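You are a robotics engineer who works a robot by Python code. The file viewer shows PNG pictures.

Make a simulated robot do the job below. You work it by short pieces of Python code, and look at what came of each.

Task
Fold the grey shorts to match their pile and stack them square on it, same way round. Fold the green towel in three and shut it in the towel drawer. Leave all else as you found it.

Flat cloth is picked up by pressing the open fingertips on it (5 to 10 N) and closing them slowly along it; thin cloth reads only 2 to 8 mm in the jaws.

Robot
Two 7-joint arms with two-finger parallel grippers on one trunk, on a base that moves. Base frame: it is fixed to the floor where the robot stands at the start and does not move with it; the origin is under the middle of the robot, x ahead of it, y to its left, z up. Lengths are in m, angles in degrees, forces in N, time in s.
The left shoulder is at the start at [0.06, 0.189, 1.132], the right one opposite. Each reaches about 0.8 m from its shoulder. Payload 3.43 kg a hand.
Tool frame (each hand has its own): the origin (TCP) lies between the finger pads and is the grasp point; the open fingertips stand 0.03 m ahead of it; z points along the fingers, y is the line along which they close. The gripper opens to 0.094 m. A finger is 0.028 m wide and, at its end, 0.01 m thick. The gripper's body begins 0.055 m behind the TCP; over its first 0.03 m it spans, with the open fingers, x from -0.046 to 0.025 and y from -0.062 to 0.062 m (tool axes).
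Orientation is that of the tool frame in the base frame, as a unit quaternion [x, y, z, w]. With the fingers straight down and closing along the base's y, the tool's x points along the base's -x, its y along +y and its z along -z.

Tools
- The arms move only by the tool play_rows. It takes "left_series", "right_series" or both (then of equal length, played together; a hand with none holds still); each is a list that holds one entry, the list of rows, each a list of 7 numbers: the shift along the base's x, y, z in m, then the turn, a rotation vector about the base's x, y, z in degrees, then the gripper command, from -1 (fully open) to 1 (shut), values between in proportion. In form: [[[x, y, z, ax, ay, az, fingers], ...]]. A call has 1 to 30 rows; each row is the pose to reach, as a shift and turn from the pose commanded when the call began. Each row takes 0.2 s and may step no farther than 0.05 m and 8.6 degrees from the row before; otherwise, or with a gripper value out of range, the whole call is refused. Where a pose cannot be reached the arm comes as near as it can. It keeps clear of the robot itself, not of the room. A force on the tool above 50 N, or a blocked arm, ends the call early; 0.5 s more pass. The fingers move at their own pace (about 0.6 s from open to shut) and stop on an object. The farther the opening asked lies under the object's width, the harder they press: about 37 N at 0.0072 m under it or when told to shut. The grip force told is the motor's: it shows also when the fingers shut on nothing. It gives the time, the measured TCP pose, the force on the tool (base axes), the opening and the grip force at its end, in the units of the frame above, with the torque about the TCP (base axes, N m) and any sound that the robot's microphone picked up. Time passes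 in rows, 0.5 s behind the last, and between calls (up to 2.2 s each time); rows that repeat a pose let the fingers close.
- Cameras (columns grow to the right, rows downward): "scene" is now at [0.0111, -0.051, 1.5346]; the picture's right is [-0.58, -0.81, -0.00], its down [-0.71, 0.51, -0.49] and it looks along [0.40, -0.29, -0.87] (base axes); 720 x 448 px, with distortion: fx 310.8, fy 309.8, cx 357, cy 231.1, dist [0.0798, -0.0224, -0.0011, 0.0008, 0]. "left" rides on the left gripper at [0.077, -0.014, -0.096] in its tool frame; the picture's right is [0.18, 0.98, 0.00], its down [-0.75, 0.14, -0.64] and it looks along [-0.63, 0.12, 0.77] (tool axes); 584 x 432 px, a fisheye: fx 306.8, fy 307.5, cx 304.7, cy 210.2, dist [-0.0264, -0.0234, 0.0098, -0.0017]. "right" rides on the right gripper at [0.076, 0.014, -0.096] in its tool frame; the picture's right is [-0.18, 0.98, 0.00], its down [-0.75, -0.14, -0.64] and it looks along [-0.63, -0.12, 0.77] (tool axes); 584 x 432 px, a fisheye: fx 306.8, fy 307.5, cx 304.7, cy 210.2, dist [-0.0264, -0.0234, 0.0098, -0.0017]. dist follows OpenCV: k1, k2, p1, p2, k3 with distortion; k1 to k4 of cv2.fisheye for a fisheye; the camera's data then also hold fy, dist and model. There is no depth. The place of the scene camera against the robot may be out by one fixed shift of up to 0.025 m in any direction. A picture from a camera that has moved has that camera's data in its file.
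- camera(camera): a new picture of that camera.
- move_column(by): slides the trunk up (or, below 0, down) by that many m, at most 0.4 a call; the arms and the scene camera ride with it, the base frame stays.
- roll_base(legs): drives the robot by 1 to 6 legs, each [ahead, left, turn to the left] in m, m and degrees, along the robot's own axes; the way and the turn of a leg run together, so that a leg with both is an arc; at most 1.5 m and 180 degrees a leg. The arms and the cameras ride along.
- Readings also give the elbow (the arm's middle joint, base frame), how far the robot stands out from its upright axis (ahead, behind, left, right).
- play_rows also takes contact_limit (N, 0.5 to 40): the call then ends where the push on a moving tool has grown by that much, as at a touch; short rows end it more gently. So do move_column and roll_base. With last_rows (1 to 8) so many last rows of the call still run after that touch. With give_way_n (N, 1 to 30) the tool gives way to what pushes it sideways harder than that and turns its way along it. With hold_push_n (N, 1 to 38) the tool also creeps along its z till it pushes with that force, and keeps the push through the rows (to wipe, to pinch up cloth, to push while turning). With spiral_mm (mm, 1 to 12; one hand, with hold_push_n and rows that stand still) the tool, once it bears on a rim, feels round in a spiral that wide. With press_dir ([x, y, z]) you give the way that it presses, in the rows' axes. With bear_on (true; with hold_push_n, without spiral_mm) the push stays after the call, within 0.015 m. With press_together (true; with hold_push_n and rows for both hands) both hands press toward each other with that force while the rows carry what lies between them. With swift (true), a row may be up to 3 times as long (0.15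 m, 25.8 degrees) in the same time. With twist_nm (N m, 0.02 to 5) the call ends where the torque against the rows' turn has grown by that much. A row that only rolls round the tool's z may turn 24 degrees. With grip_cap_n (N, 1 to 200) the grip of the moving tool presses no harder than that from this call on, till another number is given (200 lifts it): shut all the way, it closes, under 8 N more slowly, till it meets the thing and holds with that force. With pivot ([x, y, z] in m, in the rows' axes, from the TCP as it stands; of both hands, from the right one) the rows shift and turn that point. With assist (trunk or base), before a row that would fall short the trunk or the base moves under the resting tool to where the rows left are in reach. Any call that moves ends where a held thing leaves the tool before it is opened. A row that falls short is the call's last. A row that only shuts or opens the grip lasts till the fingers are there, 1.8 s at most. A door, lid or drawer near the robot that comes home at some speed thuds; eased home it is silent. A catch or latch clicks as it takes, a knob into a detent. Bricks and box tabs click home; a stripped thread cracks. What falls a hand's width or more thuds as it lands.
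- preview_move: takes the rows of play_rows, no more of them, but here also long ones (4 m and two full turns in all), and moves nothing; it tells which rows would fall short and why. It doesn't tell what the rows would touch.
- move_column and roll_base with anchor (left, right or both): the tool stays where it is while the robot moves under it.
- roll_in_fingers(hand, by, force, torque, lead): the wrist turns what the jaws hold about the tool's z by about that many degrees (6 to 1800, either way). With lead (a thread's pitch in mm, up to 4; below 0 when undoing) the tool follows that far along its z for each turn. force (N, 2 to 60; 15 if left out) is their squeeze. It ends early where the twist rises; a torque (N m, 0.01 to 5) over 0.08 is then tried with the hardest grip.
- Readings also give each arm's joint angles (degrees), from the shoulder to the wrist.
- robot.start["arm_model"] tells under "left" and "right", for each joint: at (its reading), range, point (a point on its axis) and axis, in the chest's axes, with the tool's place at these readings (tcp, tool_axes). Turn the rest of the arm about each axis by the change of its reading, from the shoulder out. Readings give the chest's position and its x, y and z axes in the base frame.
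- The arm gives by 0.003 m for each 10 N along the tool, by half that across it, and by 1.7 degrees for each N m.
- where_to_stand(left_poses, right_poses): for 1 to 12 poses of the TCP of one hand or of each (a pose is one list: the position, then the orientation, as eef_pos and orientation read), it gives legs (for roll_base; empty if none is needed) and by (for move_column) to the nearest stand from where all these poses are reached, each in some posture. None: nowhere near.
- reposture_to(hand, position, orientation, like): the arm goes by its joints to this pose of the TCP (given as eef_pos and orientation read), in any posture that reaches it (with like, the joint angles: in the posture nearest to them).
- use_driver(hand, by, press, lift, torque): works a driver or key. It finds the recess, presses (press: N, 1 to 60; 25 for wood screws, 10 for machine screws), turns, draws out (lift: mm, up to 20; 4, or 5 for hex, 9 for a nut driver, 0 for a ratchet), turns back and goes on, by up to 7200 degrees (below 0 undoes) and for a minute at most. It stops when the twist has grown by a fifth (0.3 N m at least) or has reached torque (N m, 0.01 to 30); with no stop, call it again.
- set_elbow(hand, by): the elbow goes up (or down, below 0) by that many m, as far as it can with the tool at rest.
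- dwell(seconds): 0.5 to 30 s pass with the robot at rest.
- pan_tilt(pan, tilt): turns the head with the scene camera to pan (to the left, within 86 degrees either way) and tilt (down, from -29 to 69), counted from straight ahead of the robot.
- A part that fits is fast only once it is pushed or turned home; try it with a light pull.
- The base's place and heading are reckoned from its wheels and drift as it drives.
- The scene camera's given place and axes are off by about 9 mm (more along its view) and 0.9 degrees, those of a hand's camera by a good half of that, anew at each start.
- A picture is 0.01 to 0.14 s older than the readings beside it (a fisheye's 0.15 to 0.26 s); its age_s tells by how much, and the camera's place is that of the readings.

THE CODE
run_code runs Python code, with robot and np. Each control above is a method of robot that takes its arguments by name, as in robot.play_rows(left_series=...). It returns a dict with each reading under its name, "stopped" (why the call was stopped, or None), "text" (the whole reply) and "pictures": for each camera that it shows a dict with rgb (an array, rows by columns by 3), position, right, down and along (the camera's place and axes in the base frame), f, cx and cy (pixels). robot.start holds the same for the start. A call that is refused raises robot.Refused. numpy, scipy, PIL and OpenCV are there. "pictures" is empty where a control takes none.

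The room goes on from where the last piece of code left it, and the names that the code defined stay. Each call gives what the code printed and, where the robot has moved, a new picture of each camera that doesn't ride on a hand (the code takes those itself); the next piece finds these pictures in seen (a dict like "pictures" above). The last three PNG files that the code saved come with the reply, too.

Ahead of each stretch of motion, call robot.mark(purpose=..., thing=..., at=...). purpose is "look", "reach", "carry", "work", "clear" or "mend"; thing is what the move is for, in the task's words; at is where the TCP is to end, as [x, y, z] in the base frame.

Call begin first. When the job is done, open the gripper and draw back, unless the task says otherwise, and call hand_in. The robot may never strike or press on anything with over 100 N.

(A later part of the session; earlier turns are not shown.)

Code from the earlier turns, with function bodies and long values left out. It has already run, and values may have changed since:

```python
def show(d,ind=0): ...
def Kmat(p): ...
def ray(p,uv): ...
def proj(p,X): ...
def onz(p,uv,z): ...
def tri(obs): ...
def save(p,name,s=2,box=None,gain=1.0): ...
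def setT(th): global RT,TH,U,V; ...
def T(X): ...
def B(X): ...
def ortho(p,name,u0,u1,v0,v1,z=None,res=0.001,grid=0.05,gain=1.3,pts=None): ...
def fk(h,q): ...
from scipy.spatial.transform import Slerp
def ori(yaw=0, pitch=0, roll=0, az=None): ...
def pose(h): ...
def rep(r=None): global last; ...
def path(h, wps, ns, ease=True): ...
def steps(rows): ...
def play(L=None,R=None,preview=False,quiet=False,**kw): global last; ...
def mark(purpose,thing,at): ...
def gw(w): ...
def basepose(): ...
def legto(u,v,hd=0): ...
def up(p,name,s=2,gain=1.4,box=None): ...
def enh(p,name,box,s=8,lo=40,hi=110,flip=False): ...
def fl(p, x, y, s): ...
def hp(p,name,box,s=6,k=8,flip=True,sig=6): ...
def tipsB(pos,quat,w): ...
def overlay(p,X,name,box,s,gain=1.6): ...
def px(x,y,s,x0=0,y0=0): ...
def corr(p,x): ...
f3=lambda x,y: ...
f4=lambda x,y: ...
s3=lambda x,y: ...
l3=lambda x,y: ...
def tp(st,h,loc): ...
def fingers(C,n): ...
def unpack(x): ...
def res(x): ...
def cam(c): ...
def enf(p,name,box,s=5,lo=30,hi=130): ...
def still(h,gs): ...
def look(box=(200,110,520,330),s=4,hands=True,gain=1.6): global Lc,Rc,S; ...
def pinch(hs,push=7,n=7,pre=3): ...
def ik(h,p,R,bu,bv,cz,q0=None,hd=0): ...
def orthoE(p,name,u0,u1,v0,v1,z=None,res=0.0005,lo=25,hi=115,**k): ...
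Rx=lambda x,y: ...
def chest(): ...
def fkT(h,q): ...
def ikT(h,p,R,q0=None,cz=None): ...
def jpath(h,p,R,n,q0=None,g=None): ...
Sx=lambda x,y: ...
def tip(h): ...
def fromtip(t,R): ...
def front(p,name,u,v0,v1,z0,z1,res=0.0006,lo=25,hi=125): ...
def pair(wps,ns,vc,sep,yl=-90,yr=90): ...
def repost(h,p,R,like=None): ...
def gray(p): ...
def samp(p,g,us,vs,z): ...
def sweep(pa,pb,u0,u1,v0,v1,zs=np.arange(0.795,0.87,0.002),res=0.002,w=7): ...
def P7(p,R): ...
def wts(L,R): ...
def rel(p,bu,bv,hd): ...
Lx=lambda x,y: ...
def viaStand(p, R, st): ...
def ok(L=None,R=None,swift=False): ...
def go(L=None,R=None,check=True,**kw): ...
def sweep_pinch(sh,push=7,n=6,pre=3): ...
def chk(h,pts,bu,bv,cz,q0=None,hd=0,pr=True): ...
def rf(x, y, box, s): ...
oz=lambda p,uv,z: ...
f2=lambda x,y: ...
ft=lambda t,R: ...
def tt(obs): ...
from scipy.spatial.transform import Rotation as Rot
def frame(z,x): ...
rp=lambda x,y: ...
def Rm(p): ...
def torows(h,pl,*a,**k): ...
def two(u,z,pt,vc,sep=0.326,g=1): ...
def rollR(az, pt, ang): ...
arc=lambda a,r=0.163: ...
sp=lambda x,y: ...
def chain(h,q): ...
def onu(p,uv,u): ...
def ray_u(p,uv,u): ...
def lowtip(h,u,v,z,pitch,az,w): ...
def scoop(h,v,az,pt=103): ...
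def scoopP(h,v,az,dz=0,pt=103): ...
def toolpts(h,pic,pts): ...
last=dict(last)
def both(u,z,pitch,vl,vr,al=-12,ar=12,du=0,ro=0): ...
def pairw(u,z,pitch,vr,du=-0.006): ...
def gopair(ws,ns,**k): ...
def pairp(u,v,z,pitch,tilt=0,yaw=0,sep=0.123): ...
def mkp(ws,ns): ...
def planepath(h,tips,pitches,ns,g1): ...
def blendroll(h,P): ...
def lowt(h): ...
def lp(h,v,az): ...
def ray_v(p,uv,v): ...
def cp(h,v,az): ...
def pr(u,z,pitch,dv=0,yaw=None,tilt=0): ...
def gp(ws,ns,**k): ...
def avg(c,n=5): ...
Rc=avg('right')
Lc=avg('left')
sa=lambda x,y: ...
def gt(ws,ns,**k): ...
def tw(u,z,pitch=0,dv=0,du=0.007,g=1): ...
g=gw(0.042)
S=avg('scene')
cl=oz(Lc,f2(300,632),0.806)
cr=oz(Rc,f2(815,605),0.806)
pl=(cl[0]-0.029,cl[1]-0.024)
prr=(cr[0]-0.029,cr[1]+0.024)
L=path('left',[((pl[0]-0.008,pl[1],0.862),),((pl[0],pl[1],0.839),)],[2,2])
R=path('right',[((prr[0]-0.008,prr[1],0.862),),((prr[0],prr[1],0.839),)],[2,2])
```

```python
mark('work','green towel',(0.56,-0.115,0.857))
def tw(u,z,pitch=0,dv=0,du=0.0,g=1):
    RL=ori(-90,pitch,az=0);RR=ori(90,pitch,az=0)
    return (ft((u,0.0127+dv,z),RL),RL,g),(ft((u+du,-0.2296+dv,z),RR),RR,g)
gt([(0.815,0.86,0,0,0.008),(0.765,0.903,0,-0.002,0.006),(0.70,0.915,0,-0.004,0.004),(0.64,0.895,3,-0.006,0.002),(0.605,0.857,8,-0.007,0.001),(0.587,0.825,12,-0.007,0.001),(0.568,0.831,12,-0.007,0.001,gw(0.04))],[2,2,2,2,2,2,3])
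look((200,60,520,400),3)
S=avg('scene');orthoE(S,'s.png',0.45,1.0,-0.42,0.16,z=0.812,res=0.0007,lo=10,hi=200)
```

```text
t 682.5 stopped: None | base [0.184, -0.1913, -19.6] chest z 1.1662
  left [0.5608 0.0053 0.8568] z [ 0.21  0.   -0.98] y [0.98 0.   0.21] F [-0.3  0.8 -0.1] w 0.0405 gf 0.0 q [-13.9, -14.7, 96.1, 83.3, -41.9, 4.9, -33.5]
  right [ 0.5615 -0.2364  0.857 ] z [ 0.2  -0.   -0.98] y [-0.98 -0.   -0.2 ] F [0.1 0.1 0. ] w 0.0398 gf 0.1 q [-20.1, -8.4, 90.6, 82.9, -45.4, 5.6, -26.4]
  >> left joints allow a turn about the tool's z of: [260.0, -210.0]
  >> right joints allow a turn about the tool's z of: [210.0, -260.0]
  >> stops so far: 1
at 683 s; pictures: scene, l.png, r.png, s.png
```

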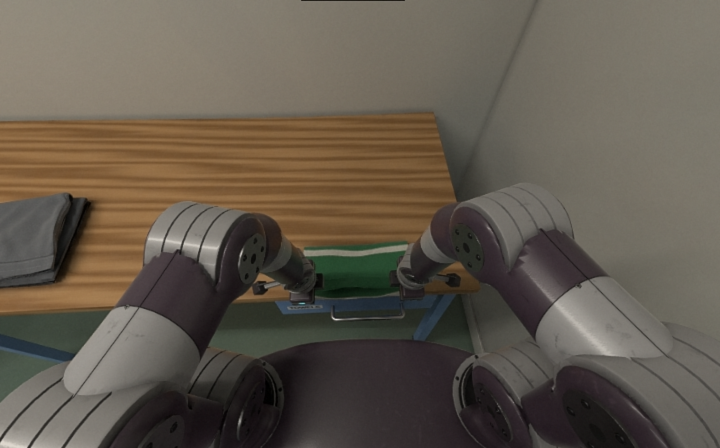

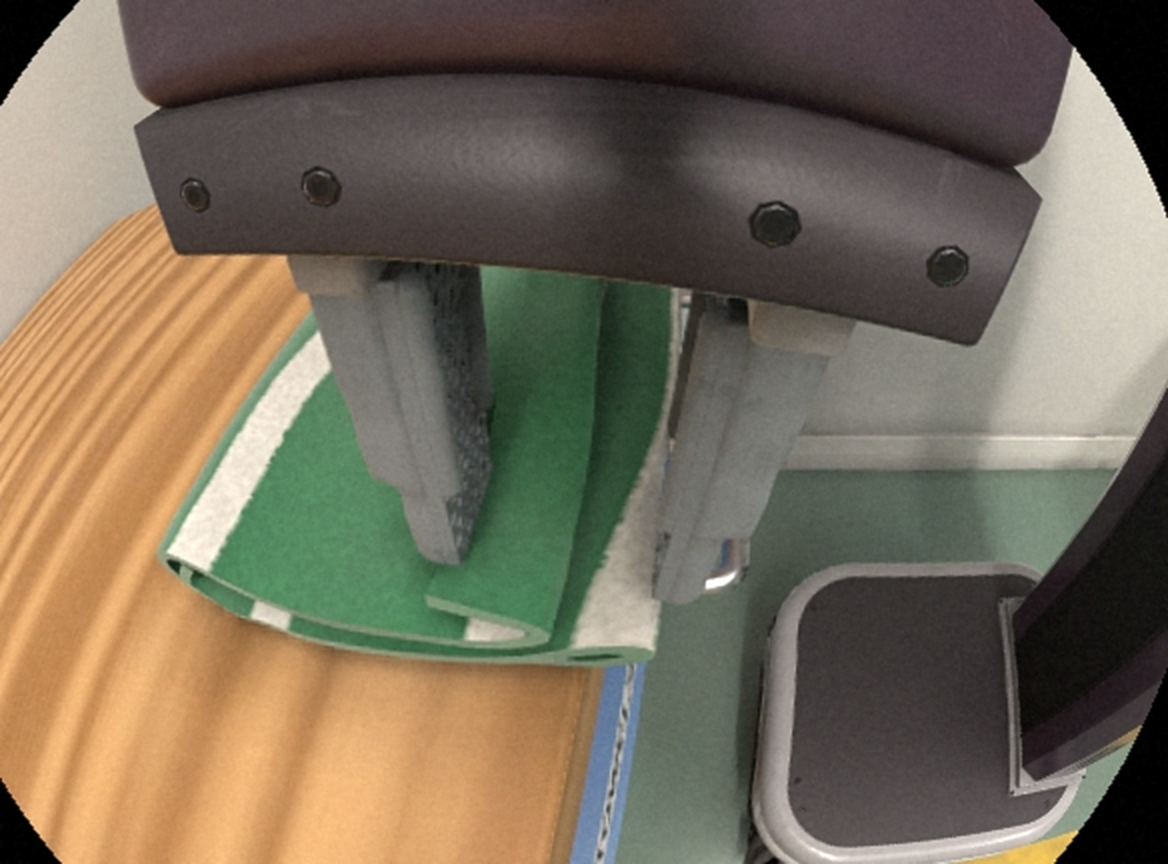

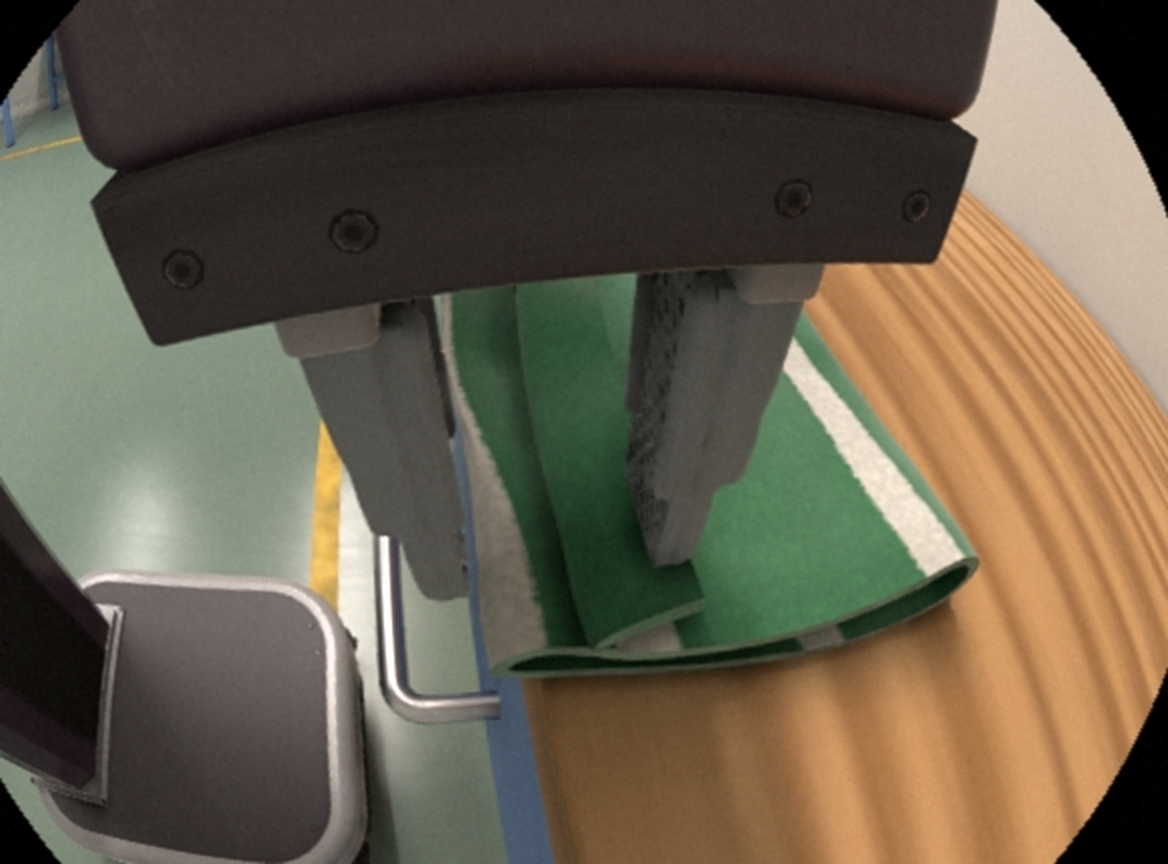

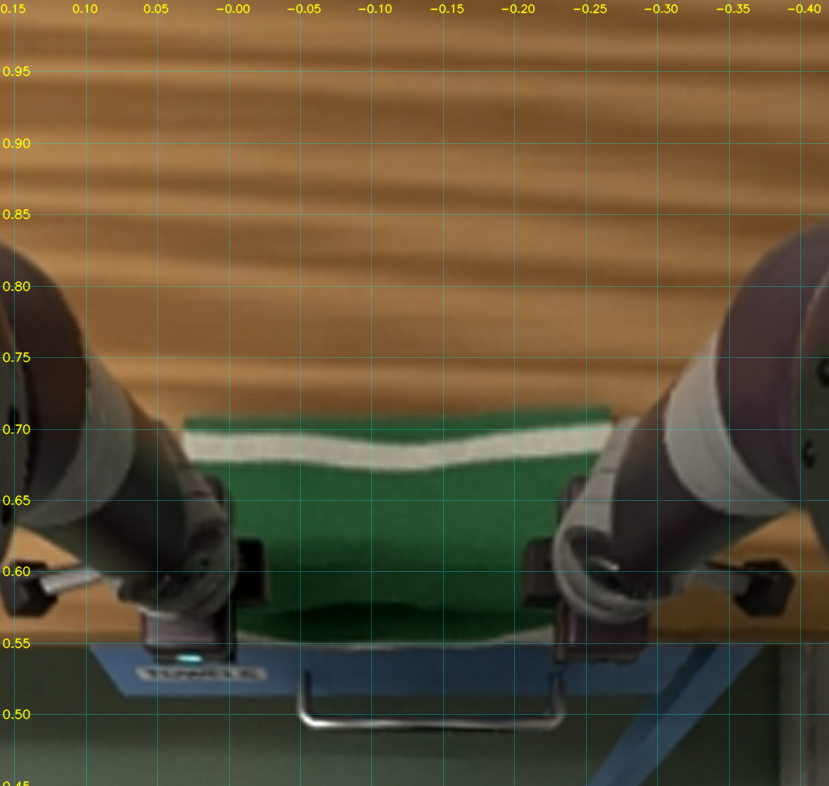

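```python
print(ray_v(Lc,f2(428,600),0.029),ray_v(Lc,f2(550,637),0.03),ray_v(Rc,f2(703,604),-0.26),ray_v(Rc,f2(592,647),-0.26),ray_v(Lc,f2(654,655),0.032),ray_v(Rc,f2(494,668),-0.263),ray_v(Lc,f2(420,635),0.03))
mark('work','green towel',(0.50,-0.115,0.87))
def fart(uf,zf,pitch,w):
    a=np.radians(pitch);return (uf-w/2*np.cos(a),zf-w/2*np.sin(a),pitch,-0.007,0.001,gw(w))
ws=[fart(0.60,0.848,3,0.055),fart(0.624,0.835,-4,0.07),fart(0.618,0.8195,-5,0.07),fart(0.58,0.8215,-5,0.065),fart(0.548,0.824,-5,0.055),fart(0.53,0.845,-3,0.05)];ns=[2,2,1,2,2,2]
W=[tw(*w) for w in ws];L=path('left',[w[0] for w in W],ns);R=path('right',[w[1] for w in W],ns)
bp=basepose();chk('left',[x[:2] for x in L],*bp[0],1.166,hd=bp[1]);print(ok(L,R))
```

```text
[0.591, 0.029, 0.836] [0.566, 0.03, 0.826] [0.598, -0.26, 0.83] [0.576, -0.26, 0.811] [0.544, 0.032, 0.825] [0.552, -0.263, 0.81] [0.601, 0.03, 0.816]
    left ([-13, 1, 73, 95, -34, 4, -42], 0.0076)
    left ([-12, 9, 63, 98, -5, 8, -72], 0.0014)
    left ([-11, 13, 60, 93, 0, 14, -78], 0.0002)
    left ([-10, 17, 58, 89, 2, 19, -81], 0.0001)
    left ([-10, 20, 59, 88, 3, 18, -82], 0.0)
    left ([-11, 18, 61, 91, 4, 16, -82], 0.0)
    left ([-12, 15, 62, 94, 4, 13, -82], 0.0)
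    left ([-12, 13, 64, 97, 6, 12, -82], 0.0)
    left ([-13, 11, 65, 99, 7, 10, -83], 0.0)
    left ([-14, 8, 66, 102, 7, 8, -82], 0.0)
    left ([-14, 4, 65, 106, 6, 7, -80], 0.0001)
True
at 683 s; pictures: scene
```

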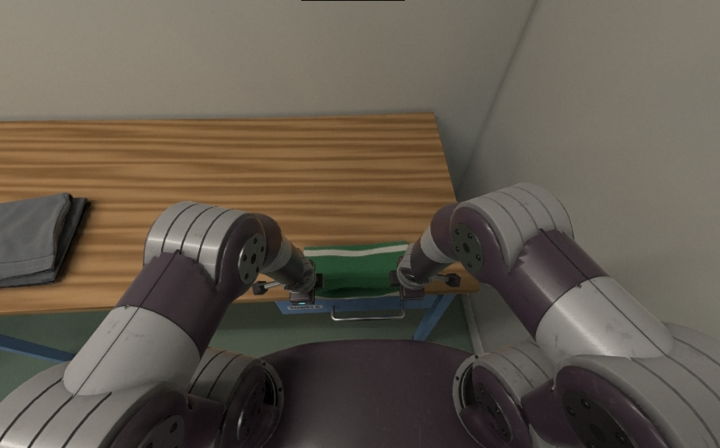

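```python
ws=[fart(0.60,0.848,2,0.055),fart(0.622,0.835,-5,0.07),fart(0.616,0.821,-6,0.07),fart(0.58,0.8225,-7,0.065),fart(0.548,0.825,-8,0.055),fart(0.532,0.85,-8,0.05)]
gt(ws,ns)
look((200,60,520,400),3)
S=avg('scene');orthoE(S,'s.png',0.45,0.8,-0.42,0.16,z=0.812,res=0.0006,lo=10,hi=200)
```

```text
t 686.7 stopped: None | base [0.184, -0.1913, -19.6] chest z 1.1636
  left [0.5114 0.0057 0.8834] z [-0.14 -0.   -0.99] y [ 0.99 -0.   -0.14] F [-0.4  0.3 -0.2] w 0.0495 gf 0.1 q [-12.3, 20.4, 41.4, 117.9, 12.8, 8.4, -89.4]
  right [ 0.5132 -0.2371  0.8829] z [-0.13  0.   -0.99] y [-0.99  0.01  0.13] F [-0.1  0.1  0.4] w 0.0498 gf 0.1 q [-18.3, 35.8, 17.8, 129.7, 29.9, 4.6, -102.5]
  >> left joints allow a turn about the tool's z of: [90.0, -360.0]
  >> right joints allow a turn about the tool's z of: [310.0, -90.0]
  >> stops so far: 1
at 687 s; pictures: scene, l.png, r.png, s.png
```

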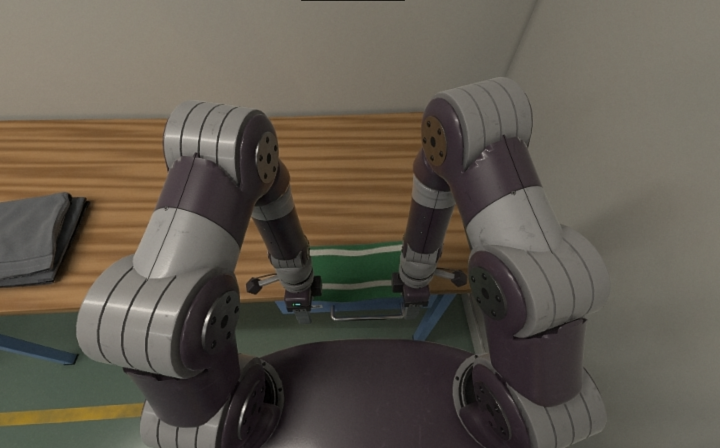

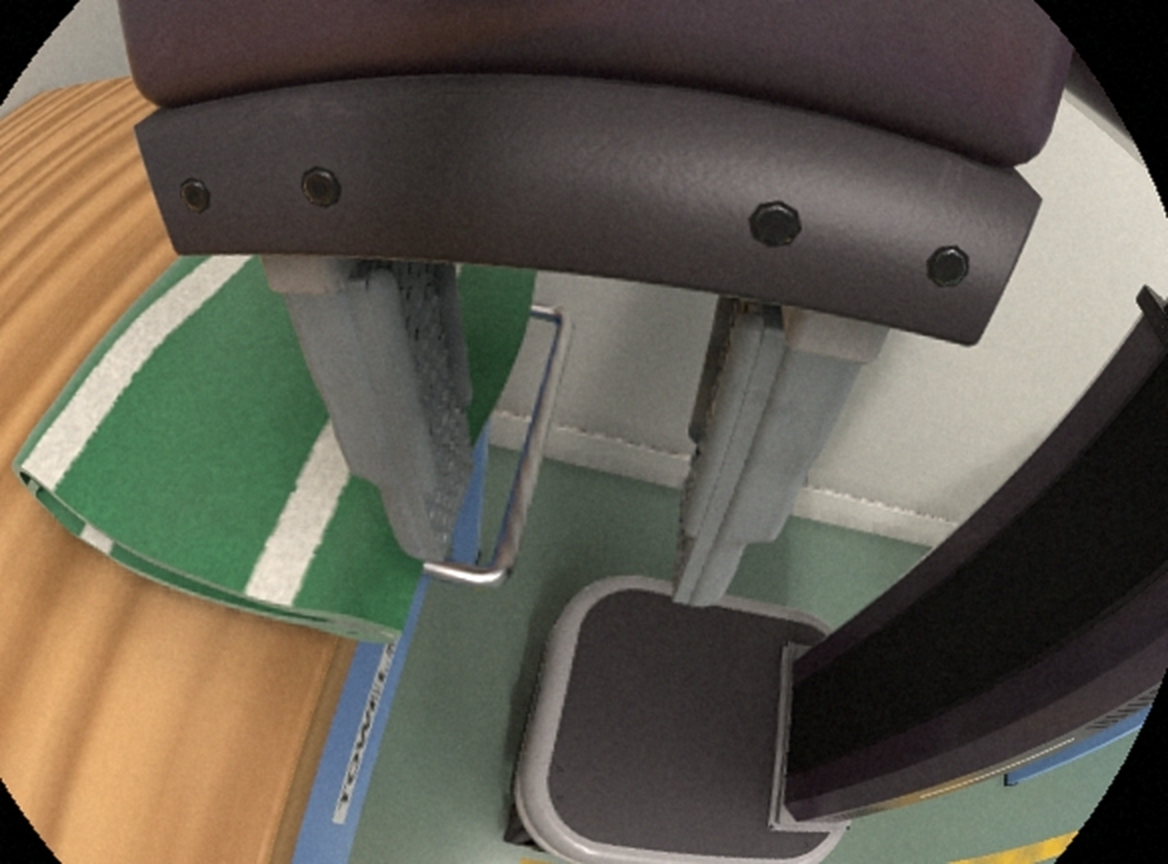

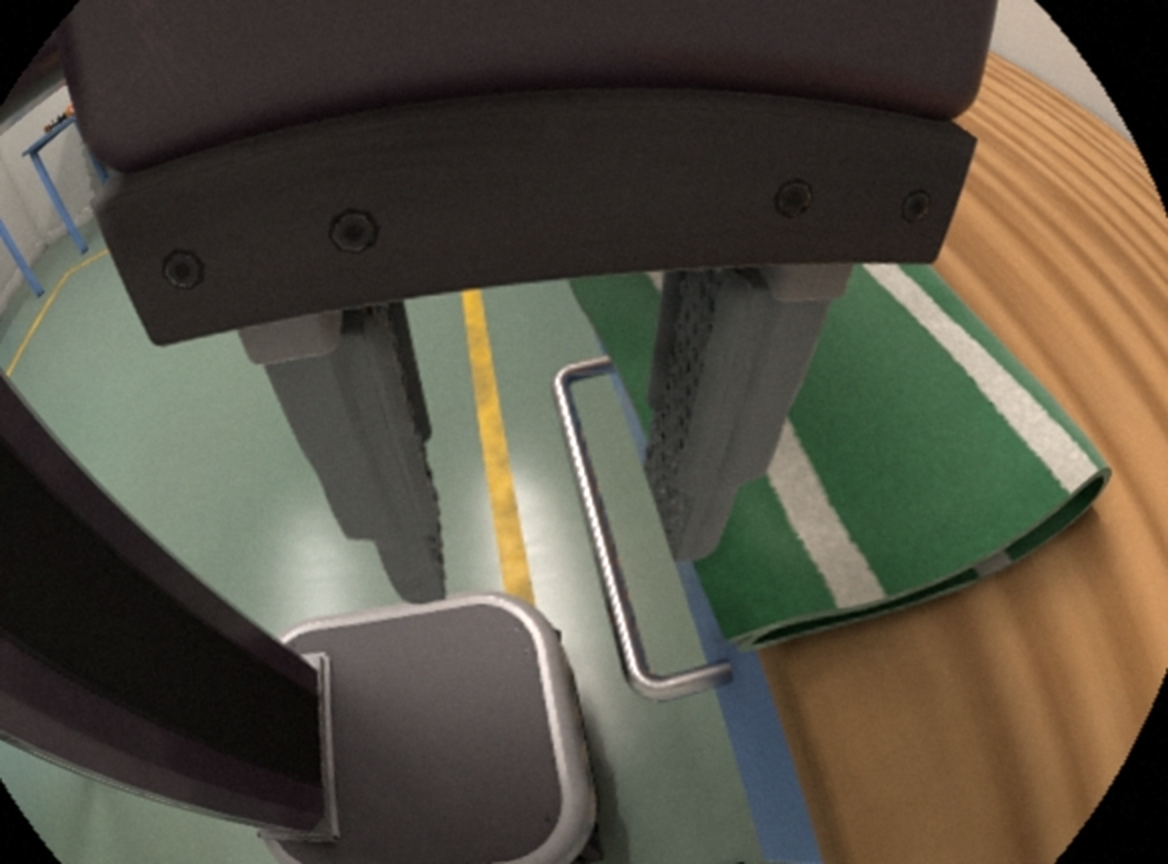

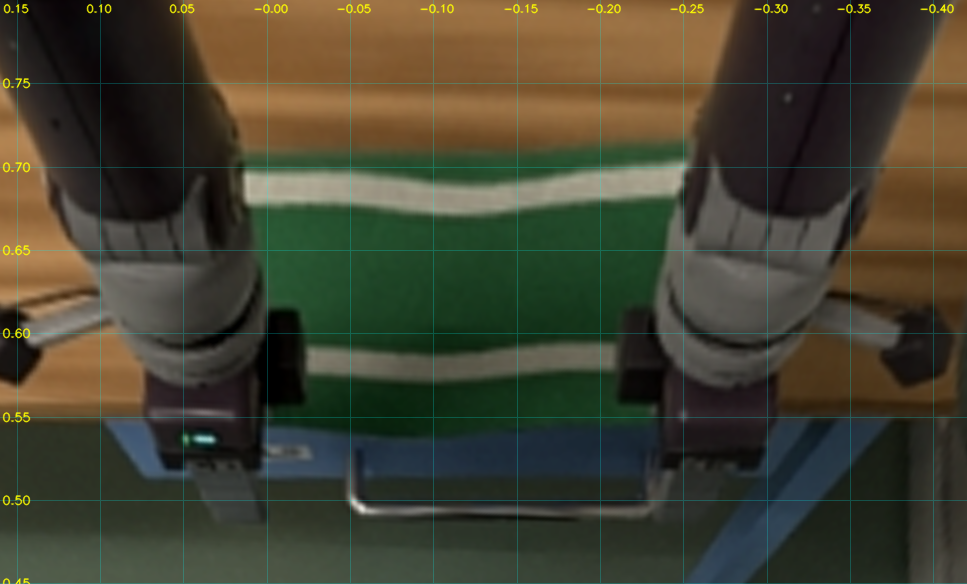

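```python
def so(u,v,z=0.812): return tuple(proj(S,B(np.array([[u,v,z]])))[0])
print('handle L',tt([(Lc,f2(503,574)),(Rc,f2(563,379)),(S,so(0.496,-0.053))]))
print('handle R',tt([(Lc,f2(565,317)),(Rc,f2(645,686)),(S,so(0.495,-0.232))]))
print('root R',tt([(Rc,f2(730,672)),(S,so(0.53,-0.231))]))
print('bar pts',[oz(Rc,f2(*q),0.715) for q in [(568,420),(598,530),(626,640)]],[oz(Lc,f2(*q),0.715) for q in [(515,530),(541,430),(560,350)]])
print('front bottom', [ray_u(S,so(0.514,v),0.575) for v in (0.072,-0.1,-0.29)])
print('towel near corners',tt([(Lc,f2(401,634)),(S,so(0.547,0.03))]),oz(Lc,f2(401,634),0.817),oz(Rc,f2(728,640),0.817),oz(Rc,f2(1108,470),0.82),oz(Lc,f2(14,466),0.82))
enh(S,'a.png',(265,285,455,345),6,10,180)
```

```text
handle L (array([ 0.528, -0.048,  0.711]), [0.0035, 0.0037, 0.0029])
handle R (array([ 0.528, -0.244,  0.711]), [0.0012, 0.0033, 0.0042])
root R (array([ 0.567, -0.246,  0.711]), [0.0014, 0.0014])
bar pts [[0.527, -0.086, 0.715], [0.527, -0.159, 0.715], [0.527, -0.219, 0.715]] [[0.524, -0.073, 0.715], [0.525, -0.139, 0.715], [0.526, -0.205, 0.715]]
front bottom [array([0.575, 0.117, 0.626]), array([ 0.575, -0.096,  0.626]), array([ 0.575, -0.331,  0.626])]
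towel near corners (array([0.542, 0.028, 0.822]), [0.0007, 0.0007]) [0.543, 0.027, 0.817] [0.548, -0.262, 0.817] [0.719, -0.26, 0.82] [0.708, 0.024, 0.82]
at 687 s; pictures: a.png
```

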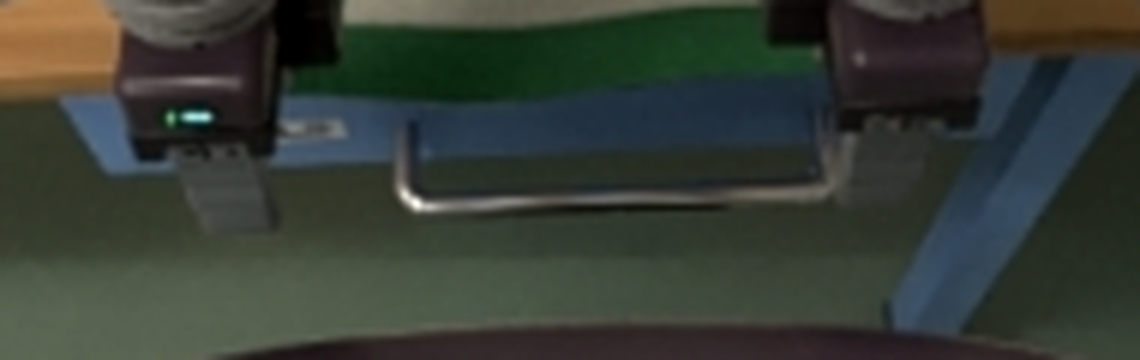

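```python
mark('reach','towel drawer',(0.475,-0.19,0.755))
rep(robot.roll_base(legs=[legto(-0.06,-0.117,0)]))
bp=basepose();print(bp)
Rh=ori(90,50,az=0)
R=planepath('right',[(0.33,-0.225,0.835),(0.42,-0.21,0.80)],[18,35],[4,3],gw(0.045));R=blendroll('right',R)
L=planepath('left',[(0.33,0.02,0.86),(0.42,0.015,0.87)],[18,35],[4,3],gw(0.06));L=blendroll('left',L)
def ext(P,w,n):
    p,R,g=P[-1];S_=Slerp([0,1],Rot.concatenate([R,w[1]]))
    return P+[(p+(np.array(w[0])-p)*s,S_(s),g+(w[2]-g)*s) for s in np.arange(1,n+1)/n]
R=ext(R,(np.array([0.527,-0.19,0.712])-0.07*Rh.apply([0,0,1]),Rh,gw(0.045)),3)
Rl=ori(-90,52,az=0);L=ext(L,(ft((0.49,-0.005,0.865),Rl),Rl,gw(0.06)),3)
chk('left',[x[:2] for x in L],*bp[0],1.164,hd=bp[1]);chk('right',[x[:2] for x in R],*bp[0],1.164,hd=bp[1])
print(ok(L,R))
```

```text
t 688.9 stopped: None | base [-0.0977, -0.092, -18.7] chest z 1.1635
  left [0.2126 0.0182 0.8827] z [-0.15 -0.   -0.99] y [ 0.99  0.02 -0.15] F [-0.2  0.9  0.3] w 0.0495 gf 0.1 q [-12.1, 20.5, 41.4, 117.9, 12.8, 8.5, -89.6]
  right [ 0.2193 -0.2254  0.8827] z [-0.14 -0.   -0.99] y [-0.99 -0.02  0.14] F [ 0.1 -0.1  0.2] w 0.0498 gf 0.0 q [-18.4, 35.9, 17.7, 129.7, 29.9, 4.7, -102.5]
  >> stops so far: 1
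(array([-0.0633, -0.1184]), np.float64(-0.09999999999999787))
    left ([-12, 20, 42, 116, -1, 4, -78], 0.001)
    left ([-11, 20, 42, 115, 1, -2, -82], 0.0006)
    left ([-10, 20, 43, 114, 0, -8, -83], 0.0)
    left ([-9, 20, 44, 112, 0, -14, -85], 0.0)
    left ([-8, 22, 45, 109, 0, -19, -86], 0.0)
    left ([-8, 23, 45, 106, 1, -24, -88], 0.0)
    left ([-8, 25, 46, 103, 1, -29, -90], 0.0)
    left ([-10, 28, 47, 99, 6, -35, -91], 0.0001)
    left ([-12, 32, 47, 95, 11, -41, -92], 0.0001)
    left ([-14, 37, 47, 90, 15, -46, -92], 0.0)
    right ([-18, 34, 22, 125, 29, 0, -104], 0.0003)
    right ([-16, 34, 23, 125, -1, -7, -77], 0.0014)
    right ([-15, 36, 24, 123, 0, -14, -80], 0.0001)
    right ([-14, 38, 25, 120, 0, -22, -83], 0.0)
    right ([-13, 41, 26, 117, 0, -28, -85], 0.0)
    right ([-13, 45, 27, 112, 0, -34, -87], 0.0)
    right ([-13, 51, 27, 106, 0, -39, -90], 0.0)
    right ([-15, 57, 27, 99, 7, -44, -90], 0.0001)
    right ([-18, 65, 26, 92, 13, -47, -90], 0.0001)
    right ([-20, 73, 24, 83, 20, -50, -90], 0.0001)
True
at 689 s; pictures: scene
```

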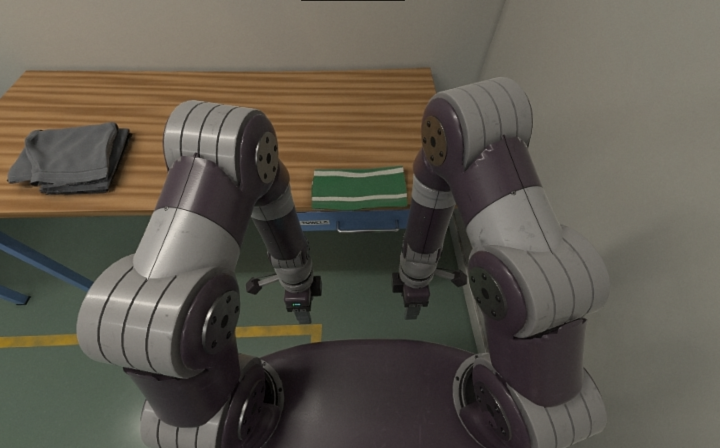

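```python
go(L,R)
look((260,130,480,300),4)
```

```text
t 691.4 stopped: None | base [-0.0977, -0.092, -18.7] chest z 1.1609
  left [ 0.4646 -0.0051  0.884 ] z [ 0.79  0.   -0.62] y [ 0.62 -0.01  0.79] F [-0.3  1.2  0.9] w 0.0598 gf 0.0 q [-14.1, 37.7, 42.7, 95.5, 15.0, -48.1, -91.7]
  right [ 0.4721 -0.1905  0.7577] z [ 0.77  0.   -0.64] y [-0.64  0.   -0.77] F [0.4 0.1 0.3] w 0.0467 gf 0.0 q [-20.2, 50.4, 75.1, 39.3, 26.2, -36.2, -98.3]
  >> left joints allow a turn about the tool's z of: [80.0, -270.0]
  >> right joints allow a turn about the tool's z of: [280.0, -80.0]
  >> stops so far: 1
at 691 s; pictures: scene, s.png, l.png, r.png
```

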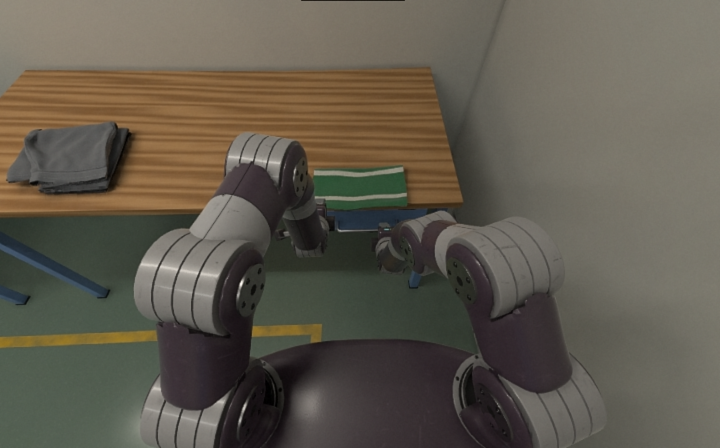

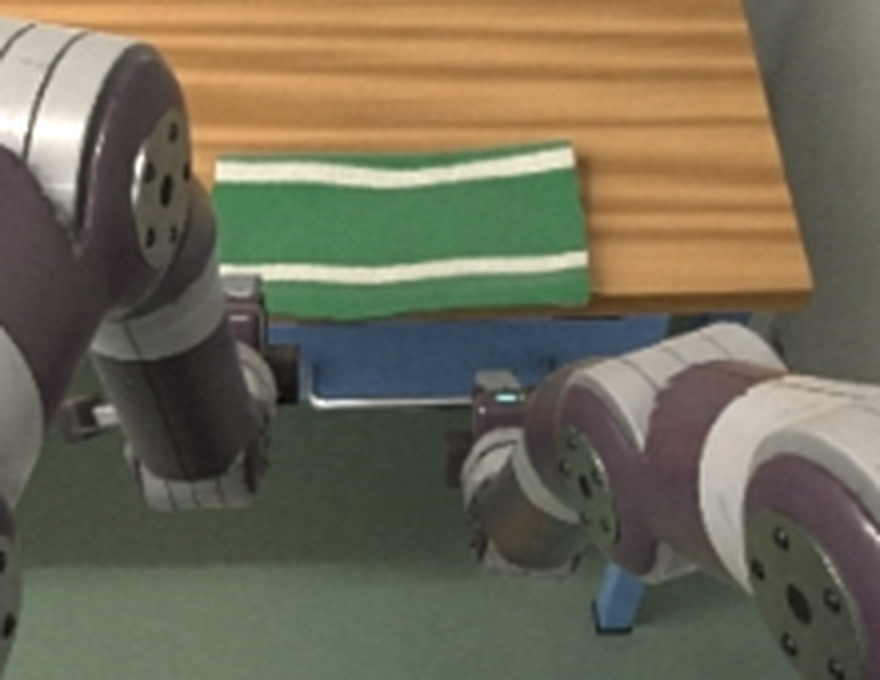

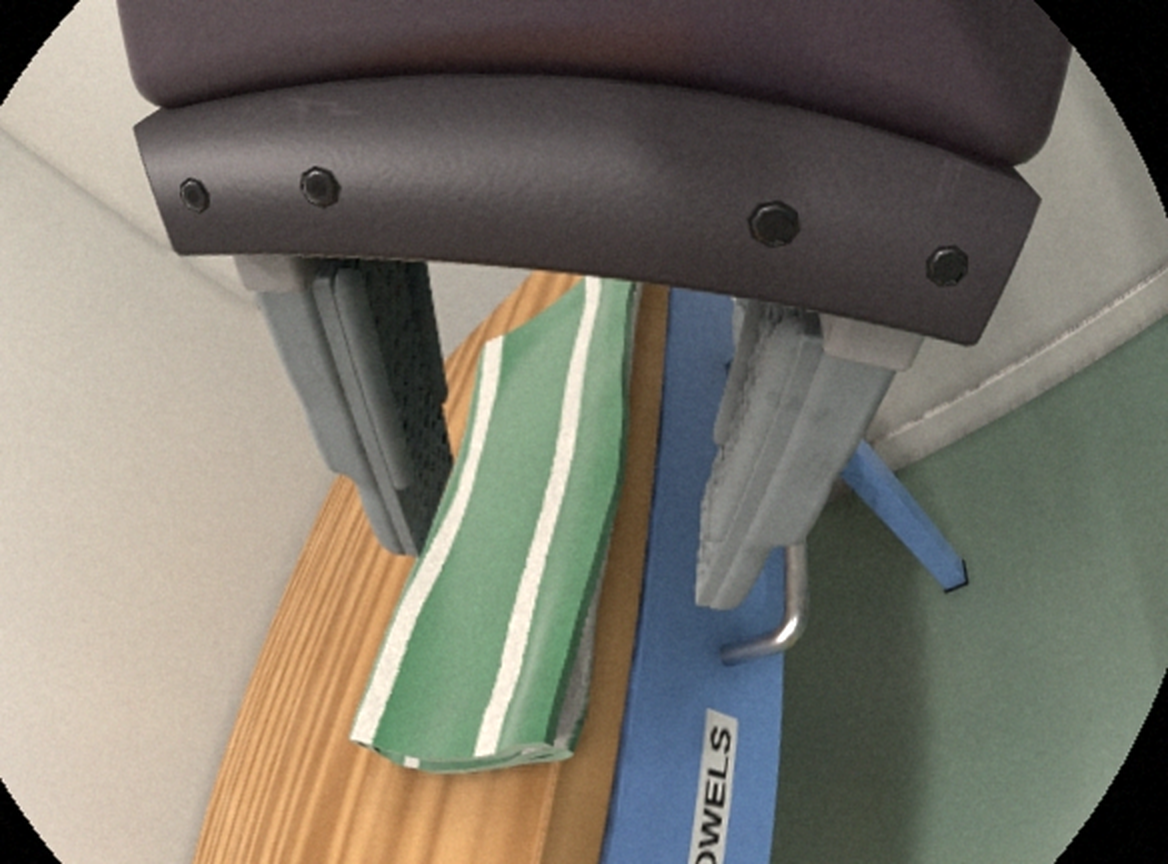

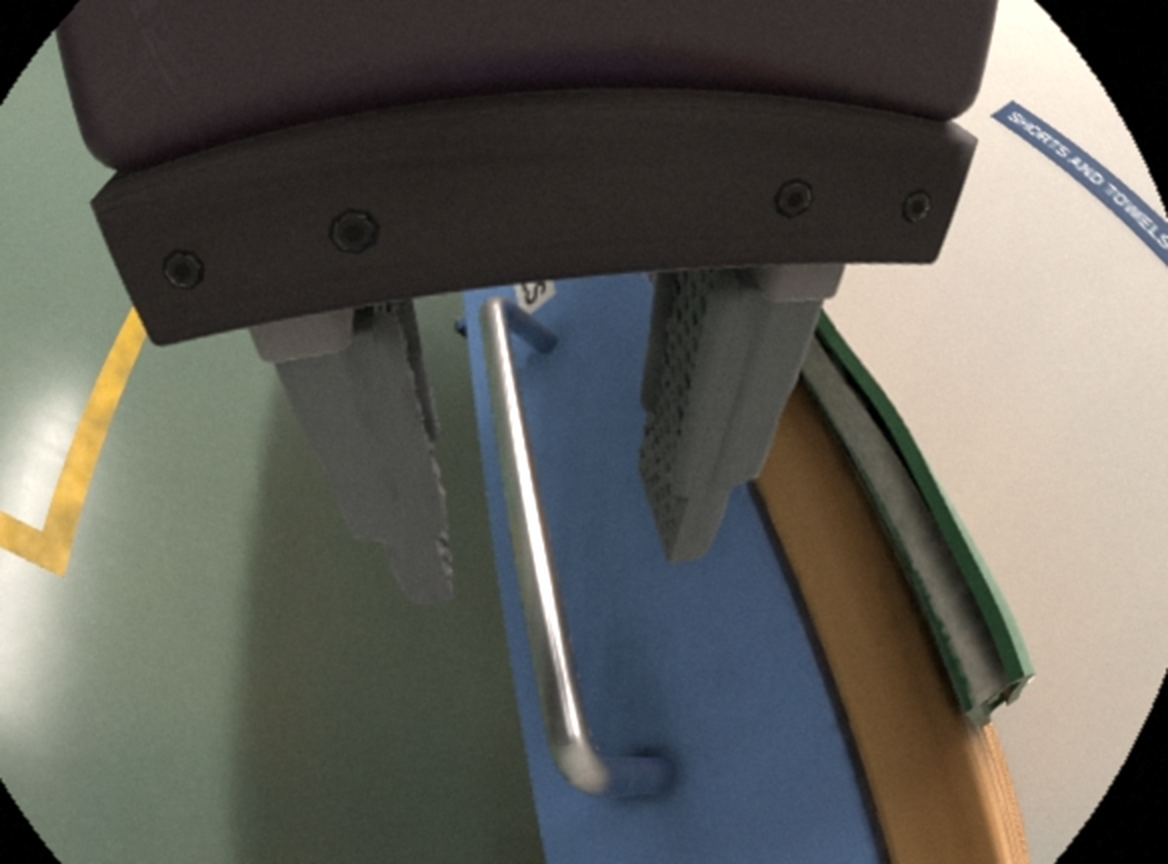

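```python
s4=lambda x,y:(260+x/4,130+y/4)
print('L corner',tt([(Lc,f2(789,636)),(Rc,f2(494,310)),(S,s4(316,401))]))
print('L root',tt([(Lc,f2(726,658)),(Rc,f2(550,345))]))
print('bar',[oz(Rc,f2(*q),0.712) for q in [(510,410),(535,540),(570,720)]],'root R',oz(Rc,f2(665,773),0.712),'corner R',oz(Rc,f2(580,770),0.712))
print('scene bar',[oz(S,s4(*q),0.712) for q in [(340,403),(460,402)]])
print('front bottom',tt([(Lc,f2(778,760)),(S,s4(290,402))]))
```

```text
L corner (array([ 0.528, -0.046,  0.708]), [0.0016, 0.001, 0.0023])
L root (array([ 0.565, -0.042,  0.71 ]), [0.0009, 0.0009])
bar [[0.523, -0.114, 0.712], [0.523, -0.168, 0.712], [0.522, -0.226, 0.712]] root R [0.565, -0.242, 0.712] corner R [0.522, -0.24, 0.712]
scene bar [[0.521, -0.068, 0.712], [0.519, -0.168, 0.712]]
front bottom (array([ 0.604, -0.015,  0.591]), [0.0036, 0.0036])
at 691 s; pictures: none, as the robot has not moved
```

```python
def hb(u,pitch,g,v=-0.198,z=0.709,back=0.012):
    R=ori(90,pitch,az=0);return (np.array([u,v,z])-back*R.apply([0,0,1]),R,g)
mark('reach','towel drawer',(0.517,-0.198,0.717))
go(None,path('right',[hb(0.526,50,gw(0.034)),hb(0.526,50,1),hb(0.526,50,1)],[3,2,1]))
print(last['right_width'])
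if 0.005<last['right_width']<0.02:
    mark('work','towel drawer',(0.32,-0.198,0.72))
    R=path('right',[hb(0.51,49,1),hb(0.42,38,1),hb(0.326,25,1)],[2,4,5])
    go(None,R,give_way_n=12)
look((230,130,510,340),4)
```

```text
t 693.4 stopped: None | base [-0.0976, -0.092, -18.7] chest z 1.1609
  left [ 0.4648 -0.0052  0.8837] z [ 0.79  0.   -0.62] y [ 0.62 -0.    0.79] F [-0.5  0.9  0.3] w 0.0598 gf 0.1 q [-14.0, 37.8, 42.7, 95.3, 15.0, -48.2, -91.7]
  right [ 0.517  -0.1978  0.7171] z [ 0.77 -0.   -0.64] y [-0.64 -0.   -0.77] F [ 2.8 -0.3  2.8] w 0.0117 gf 37.0 q [-16.9, 69.0, 61.0, 29.0, 26.0, -30.8, -102.0]
  >> right joints allow a turn about the tool's z of: [280.0, -70.0]
  >> stops so far: 1
0.0117
t 696.1 stopped: None | base [-0.0977, -0.092, -18.7] chest z 1.1609
  left [ 0.4647 -0.0057  0.8838] z [ 0.79  0.   -0.62] y [ 0.62 -0.    0.79] F [-0.8  0.4  0.6] w 0.0598 gf 0.1 q [-14.0, 37.9, 42.7, 95.3, 15.0, -48.1, -91.7]
  right [ 0.321  -0.1982  0.72  ] z [ 0.43 -0.01 -0.9 ] y [-0.9  -0.01 -0.43] F [ 3.3 -3.1  3.7] w 0.0117 gf 37.0 q [-25.5, 38.9, 80.8, 59.2, 28.2, -24.5, -93.0]
  >> right joints allow a turn about the tool's z of: [270.0, -90.0]
  >> stops so far: 1
at 696 s; pictures: scene, s.png, l.png, r.png
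```

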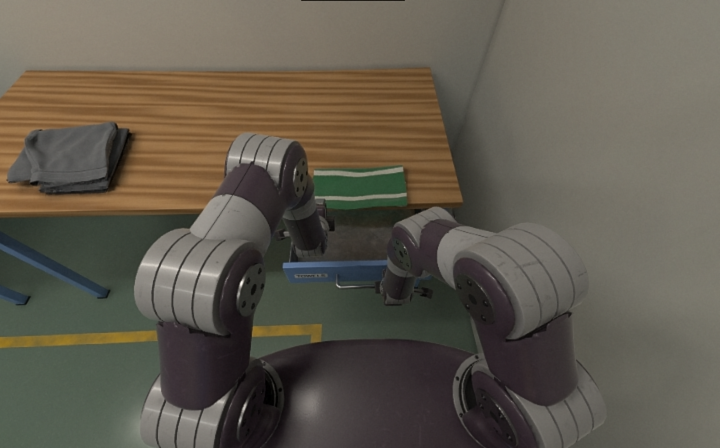

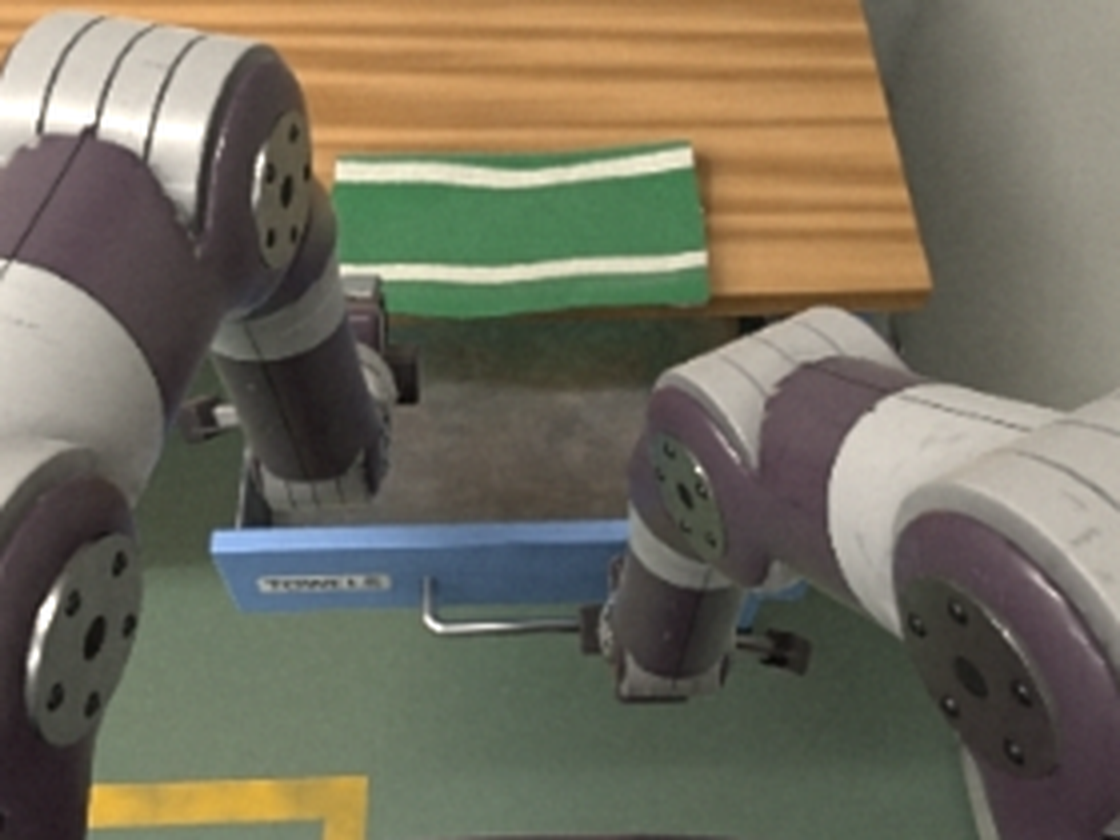

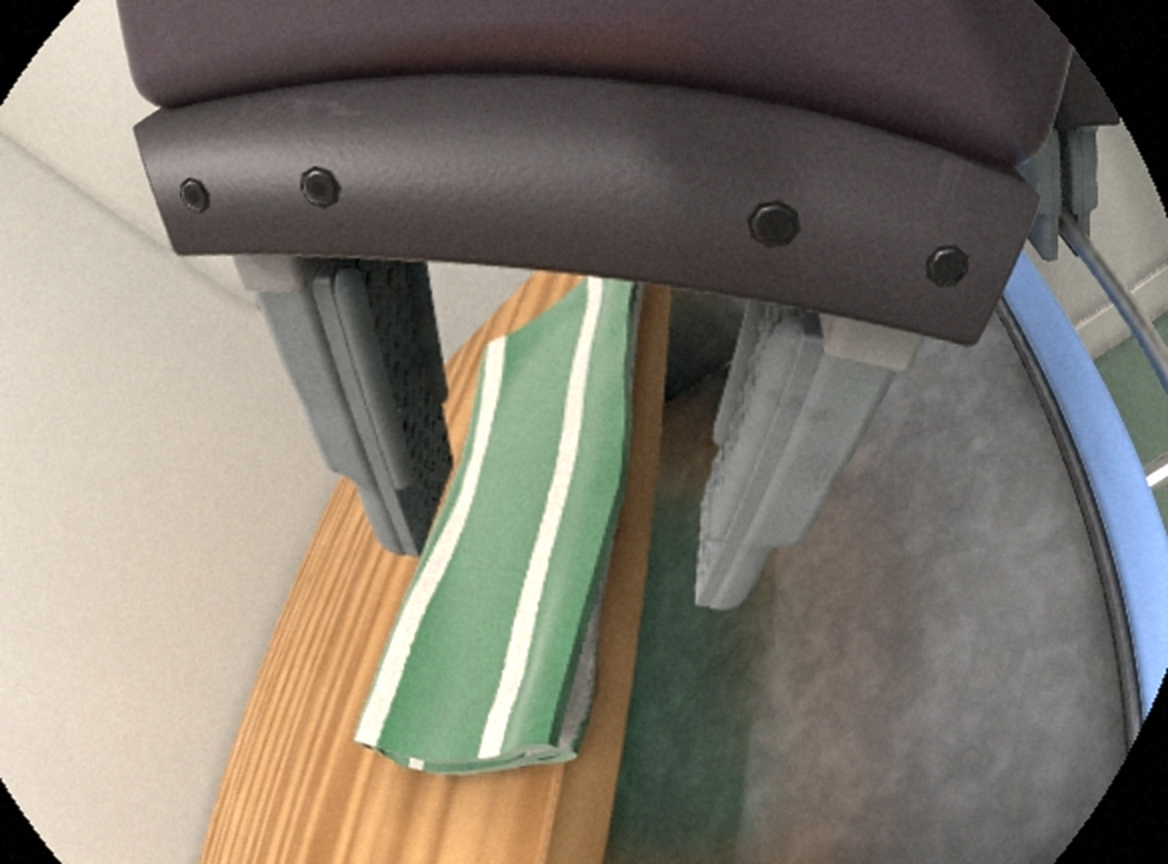

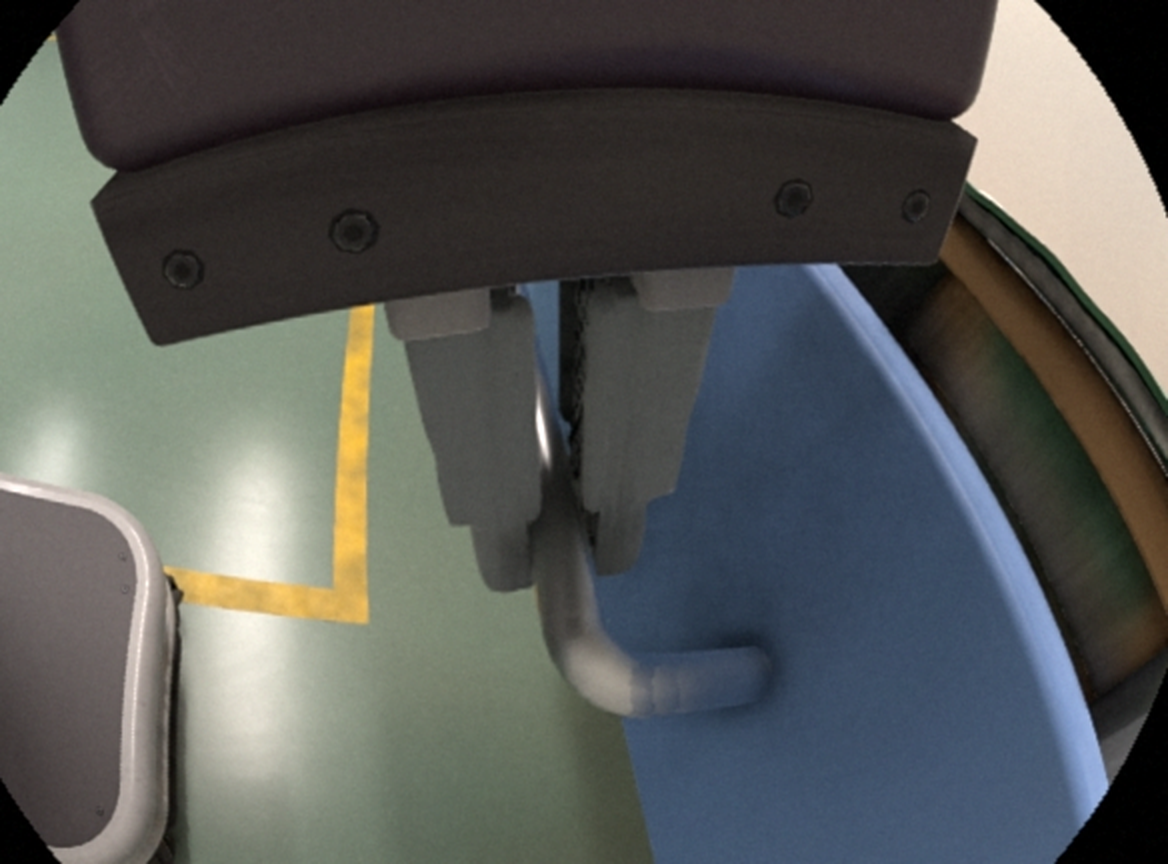

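```python
mark('work','towel drawer',(0.24,-0.198,0.72))
R=path('right',[hb(0.242,14,1,v=-0.199,z=0.7095)],[4])
go(None,R,contact_limit=12)
look((230,130,510,380),4)
```

```text
t 700.0 stopped: None | base [-0.0977, -0.092, -18.7] chest z 1.1615
  left [ 0.4648 -0.0051  0.8837] z [ 0.79  0.   -0.62] y [ 0.62 -0.    0.79] F [-0.7  0.9  0.5] w 0.0598 gf 0.1 q [-14.0, 37.0, 44.5, 93.9, 15.1, -47.6, -91.8]
  right [ 0.2379 -0.1987  0.721 ] z [ 0.24  0.   -0.97] y [-0.97 -0.01 -0.24] F [3.1 0.9 2.5] w 0.0117 gf 36.9 q [-29.5, 32.5, 84.1, 69.2, 20.5, -19.2, -81.1]
  >> right joints allow a turn about the tool's z of: [260.0, -100.0]
  >> stops so far: 1
at 700 s; pictures: scene, s.png, l.png, r.png
```

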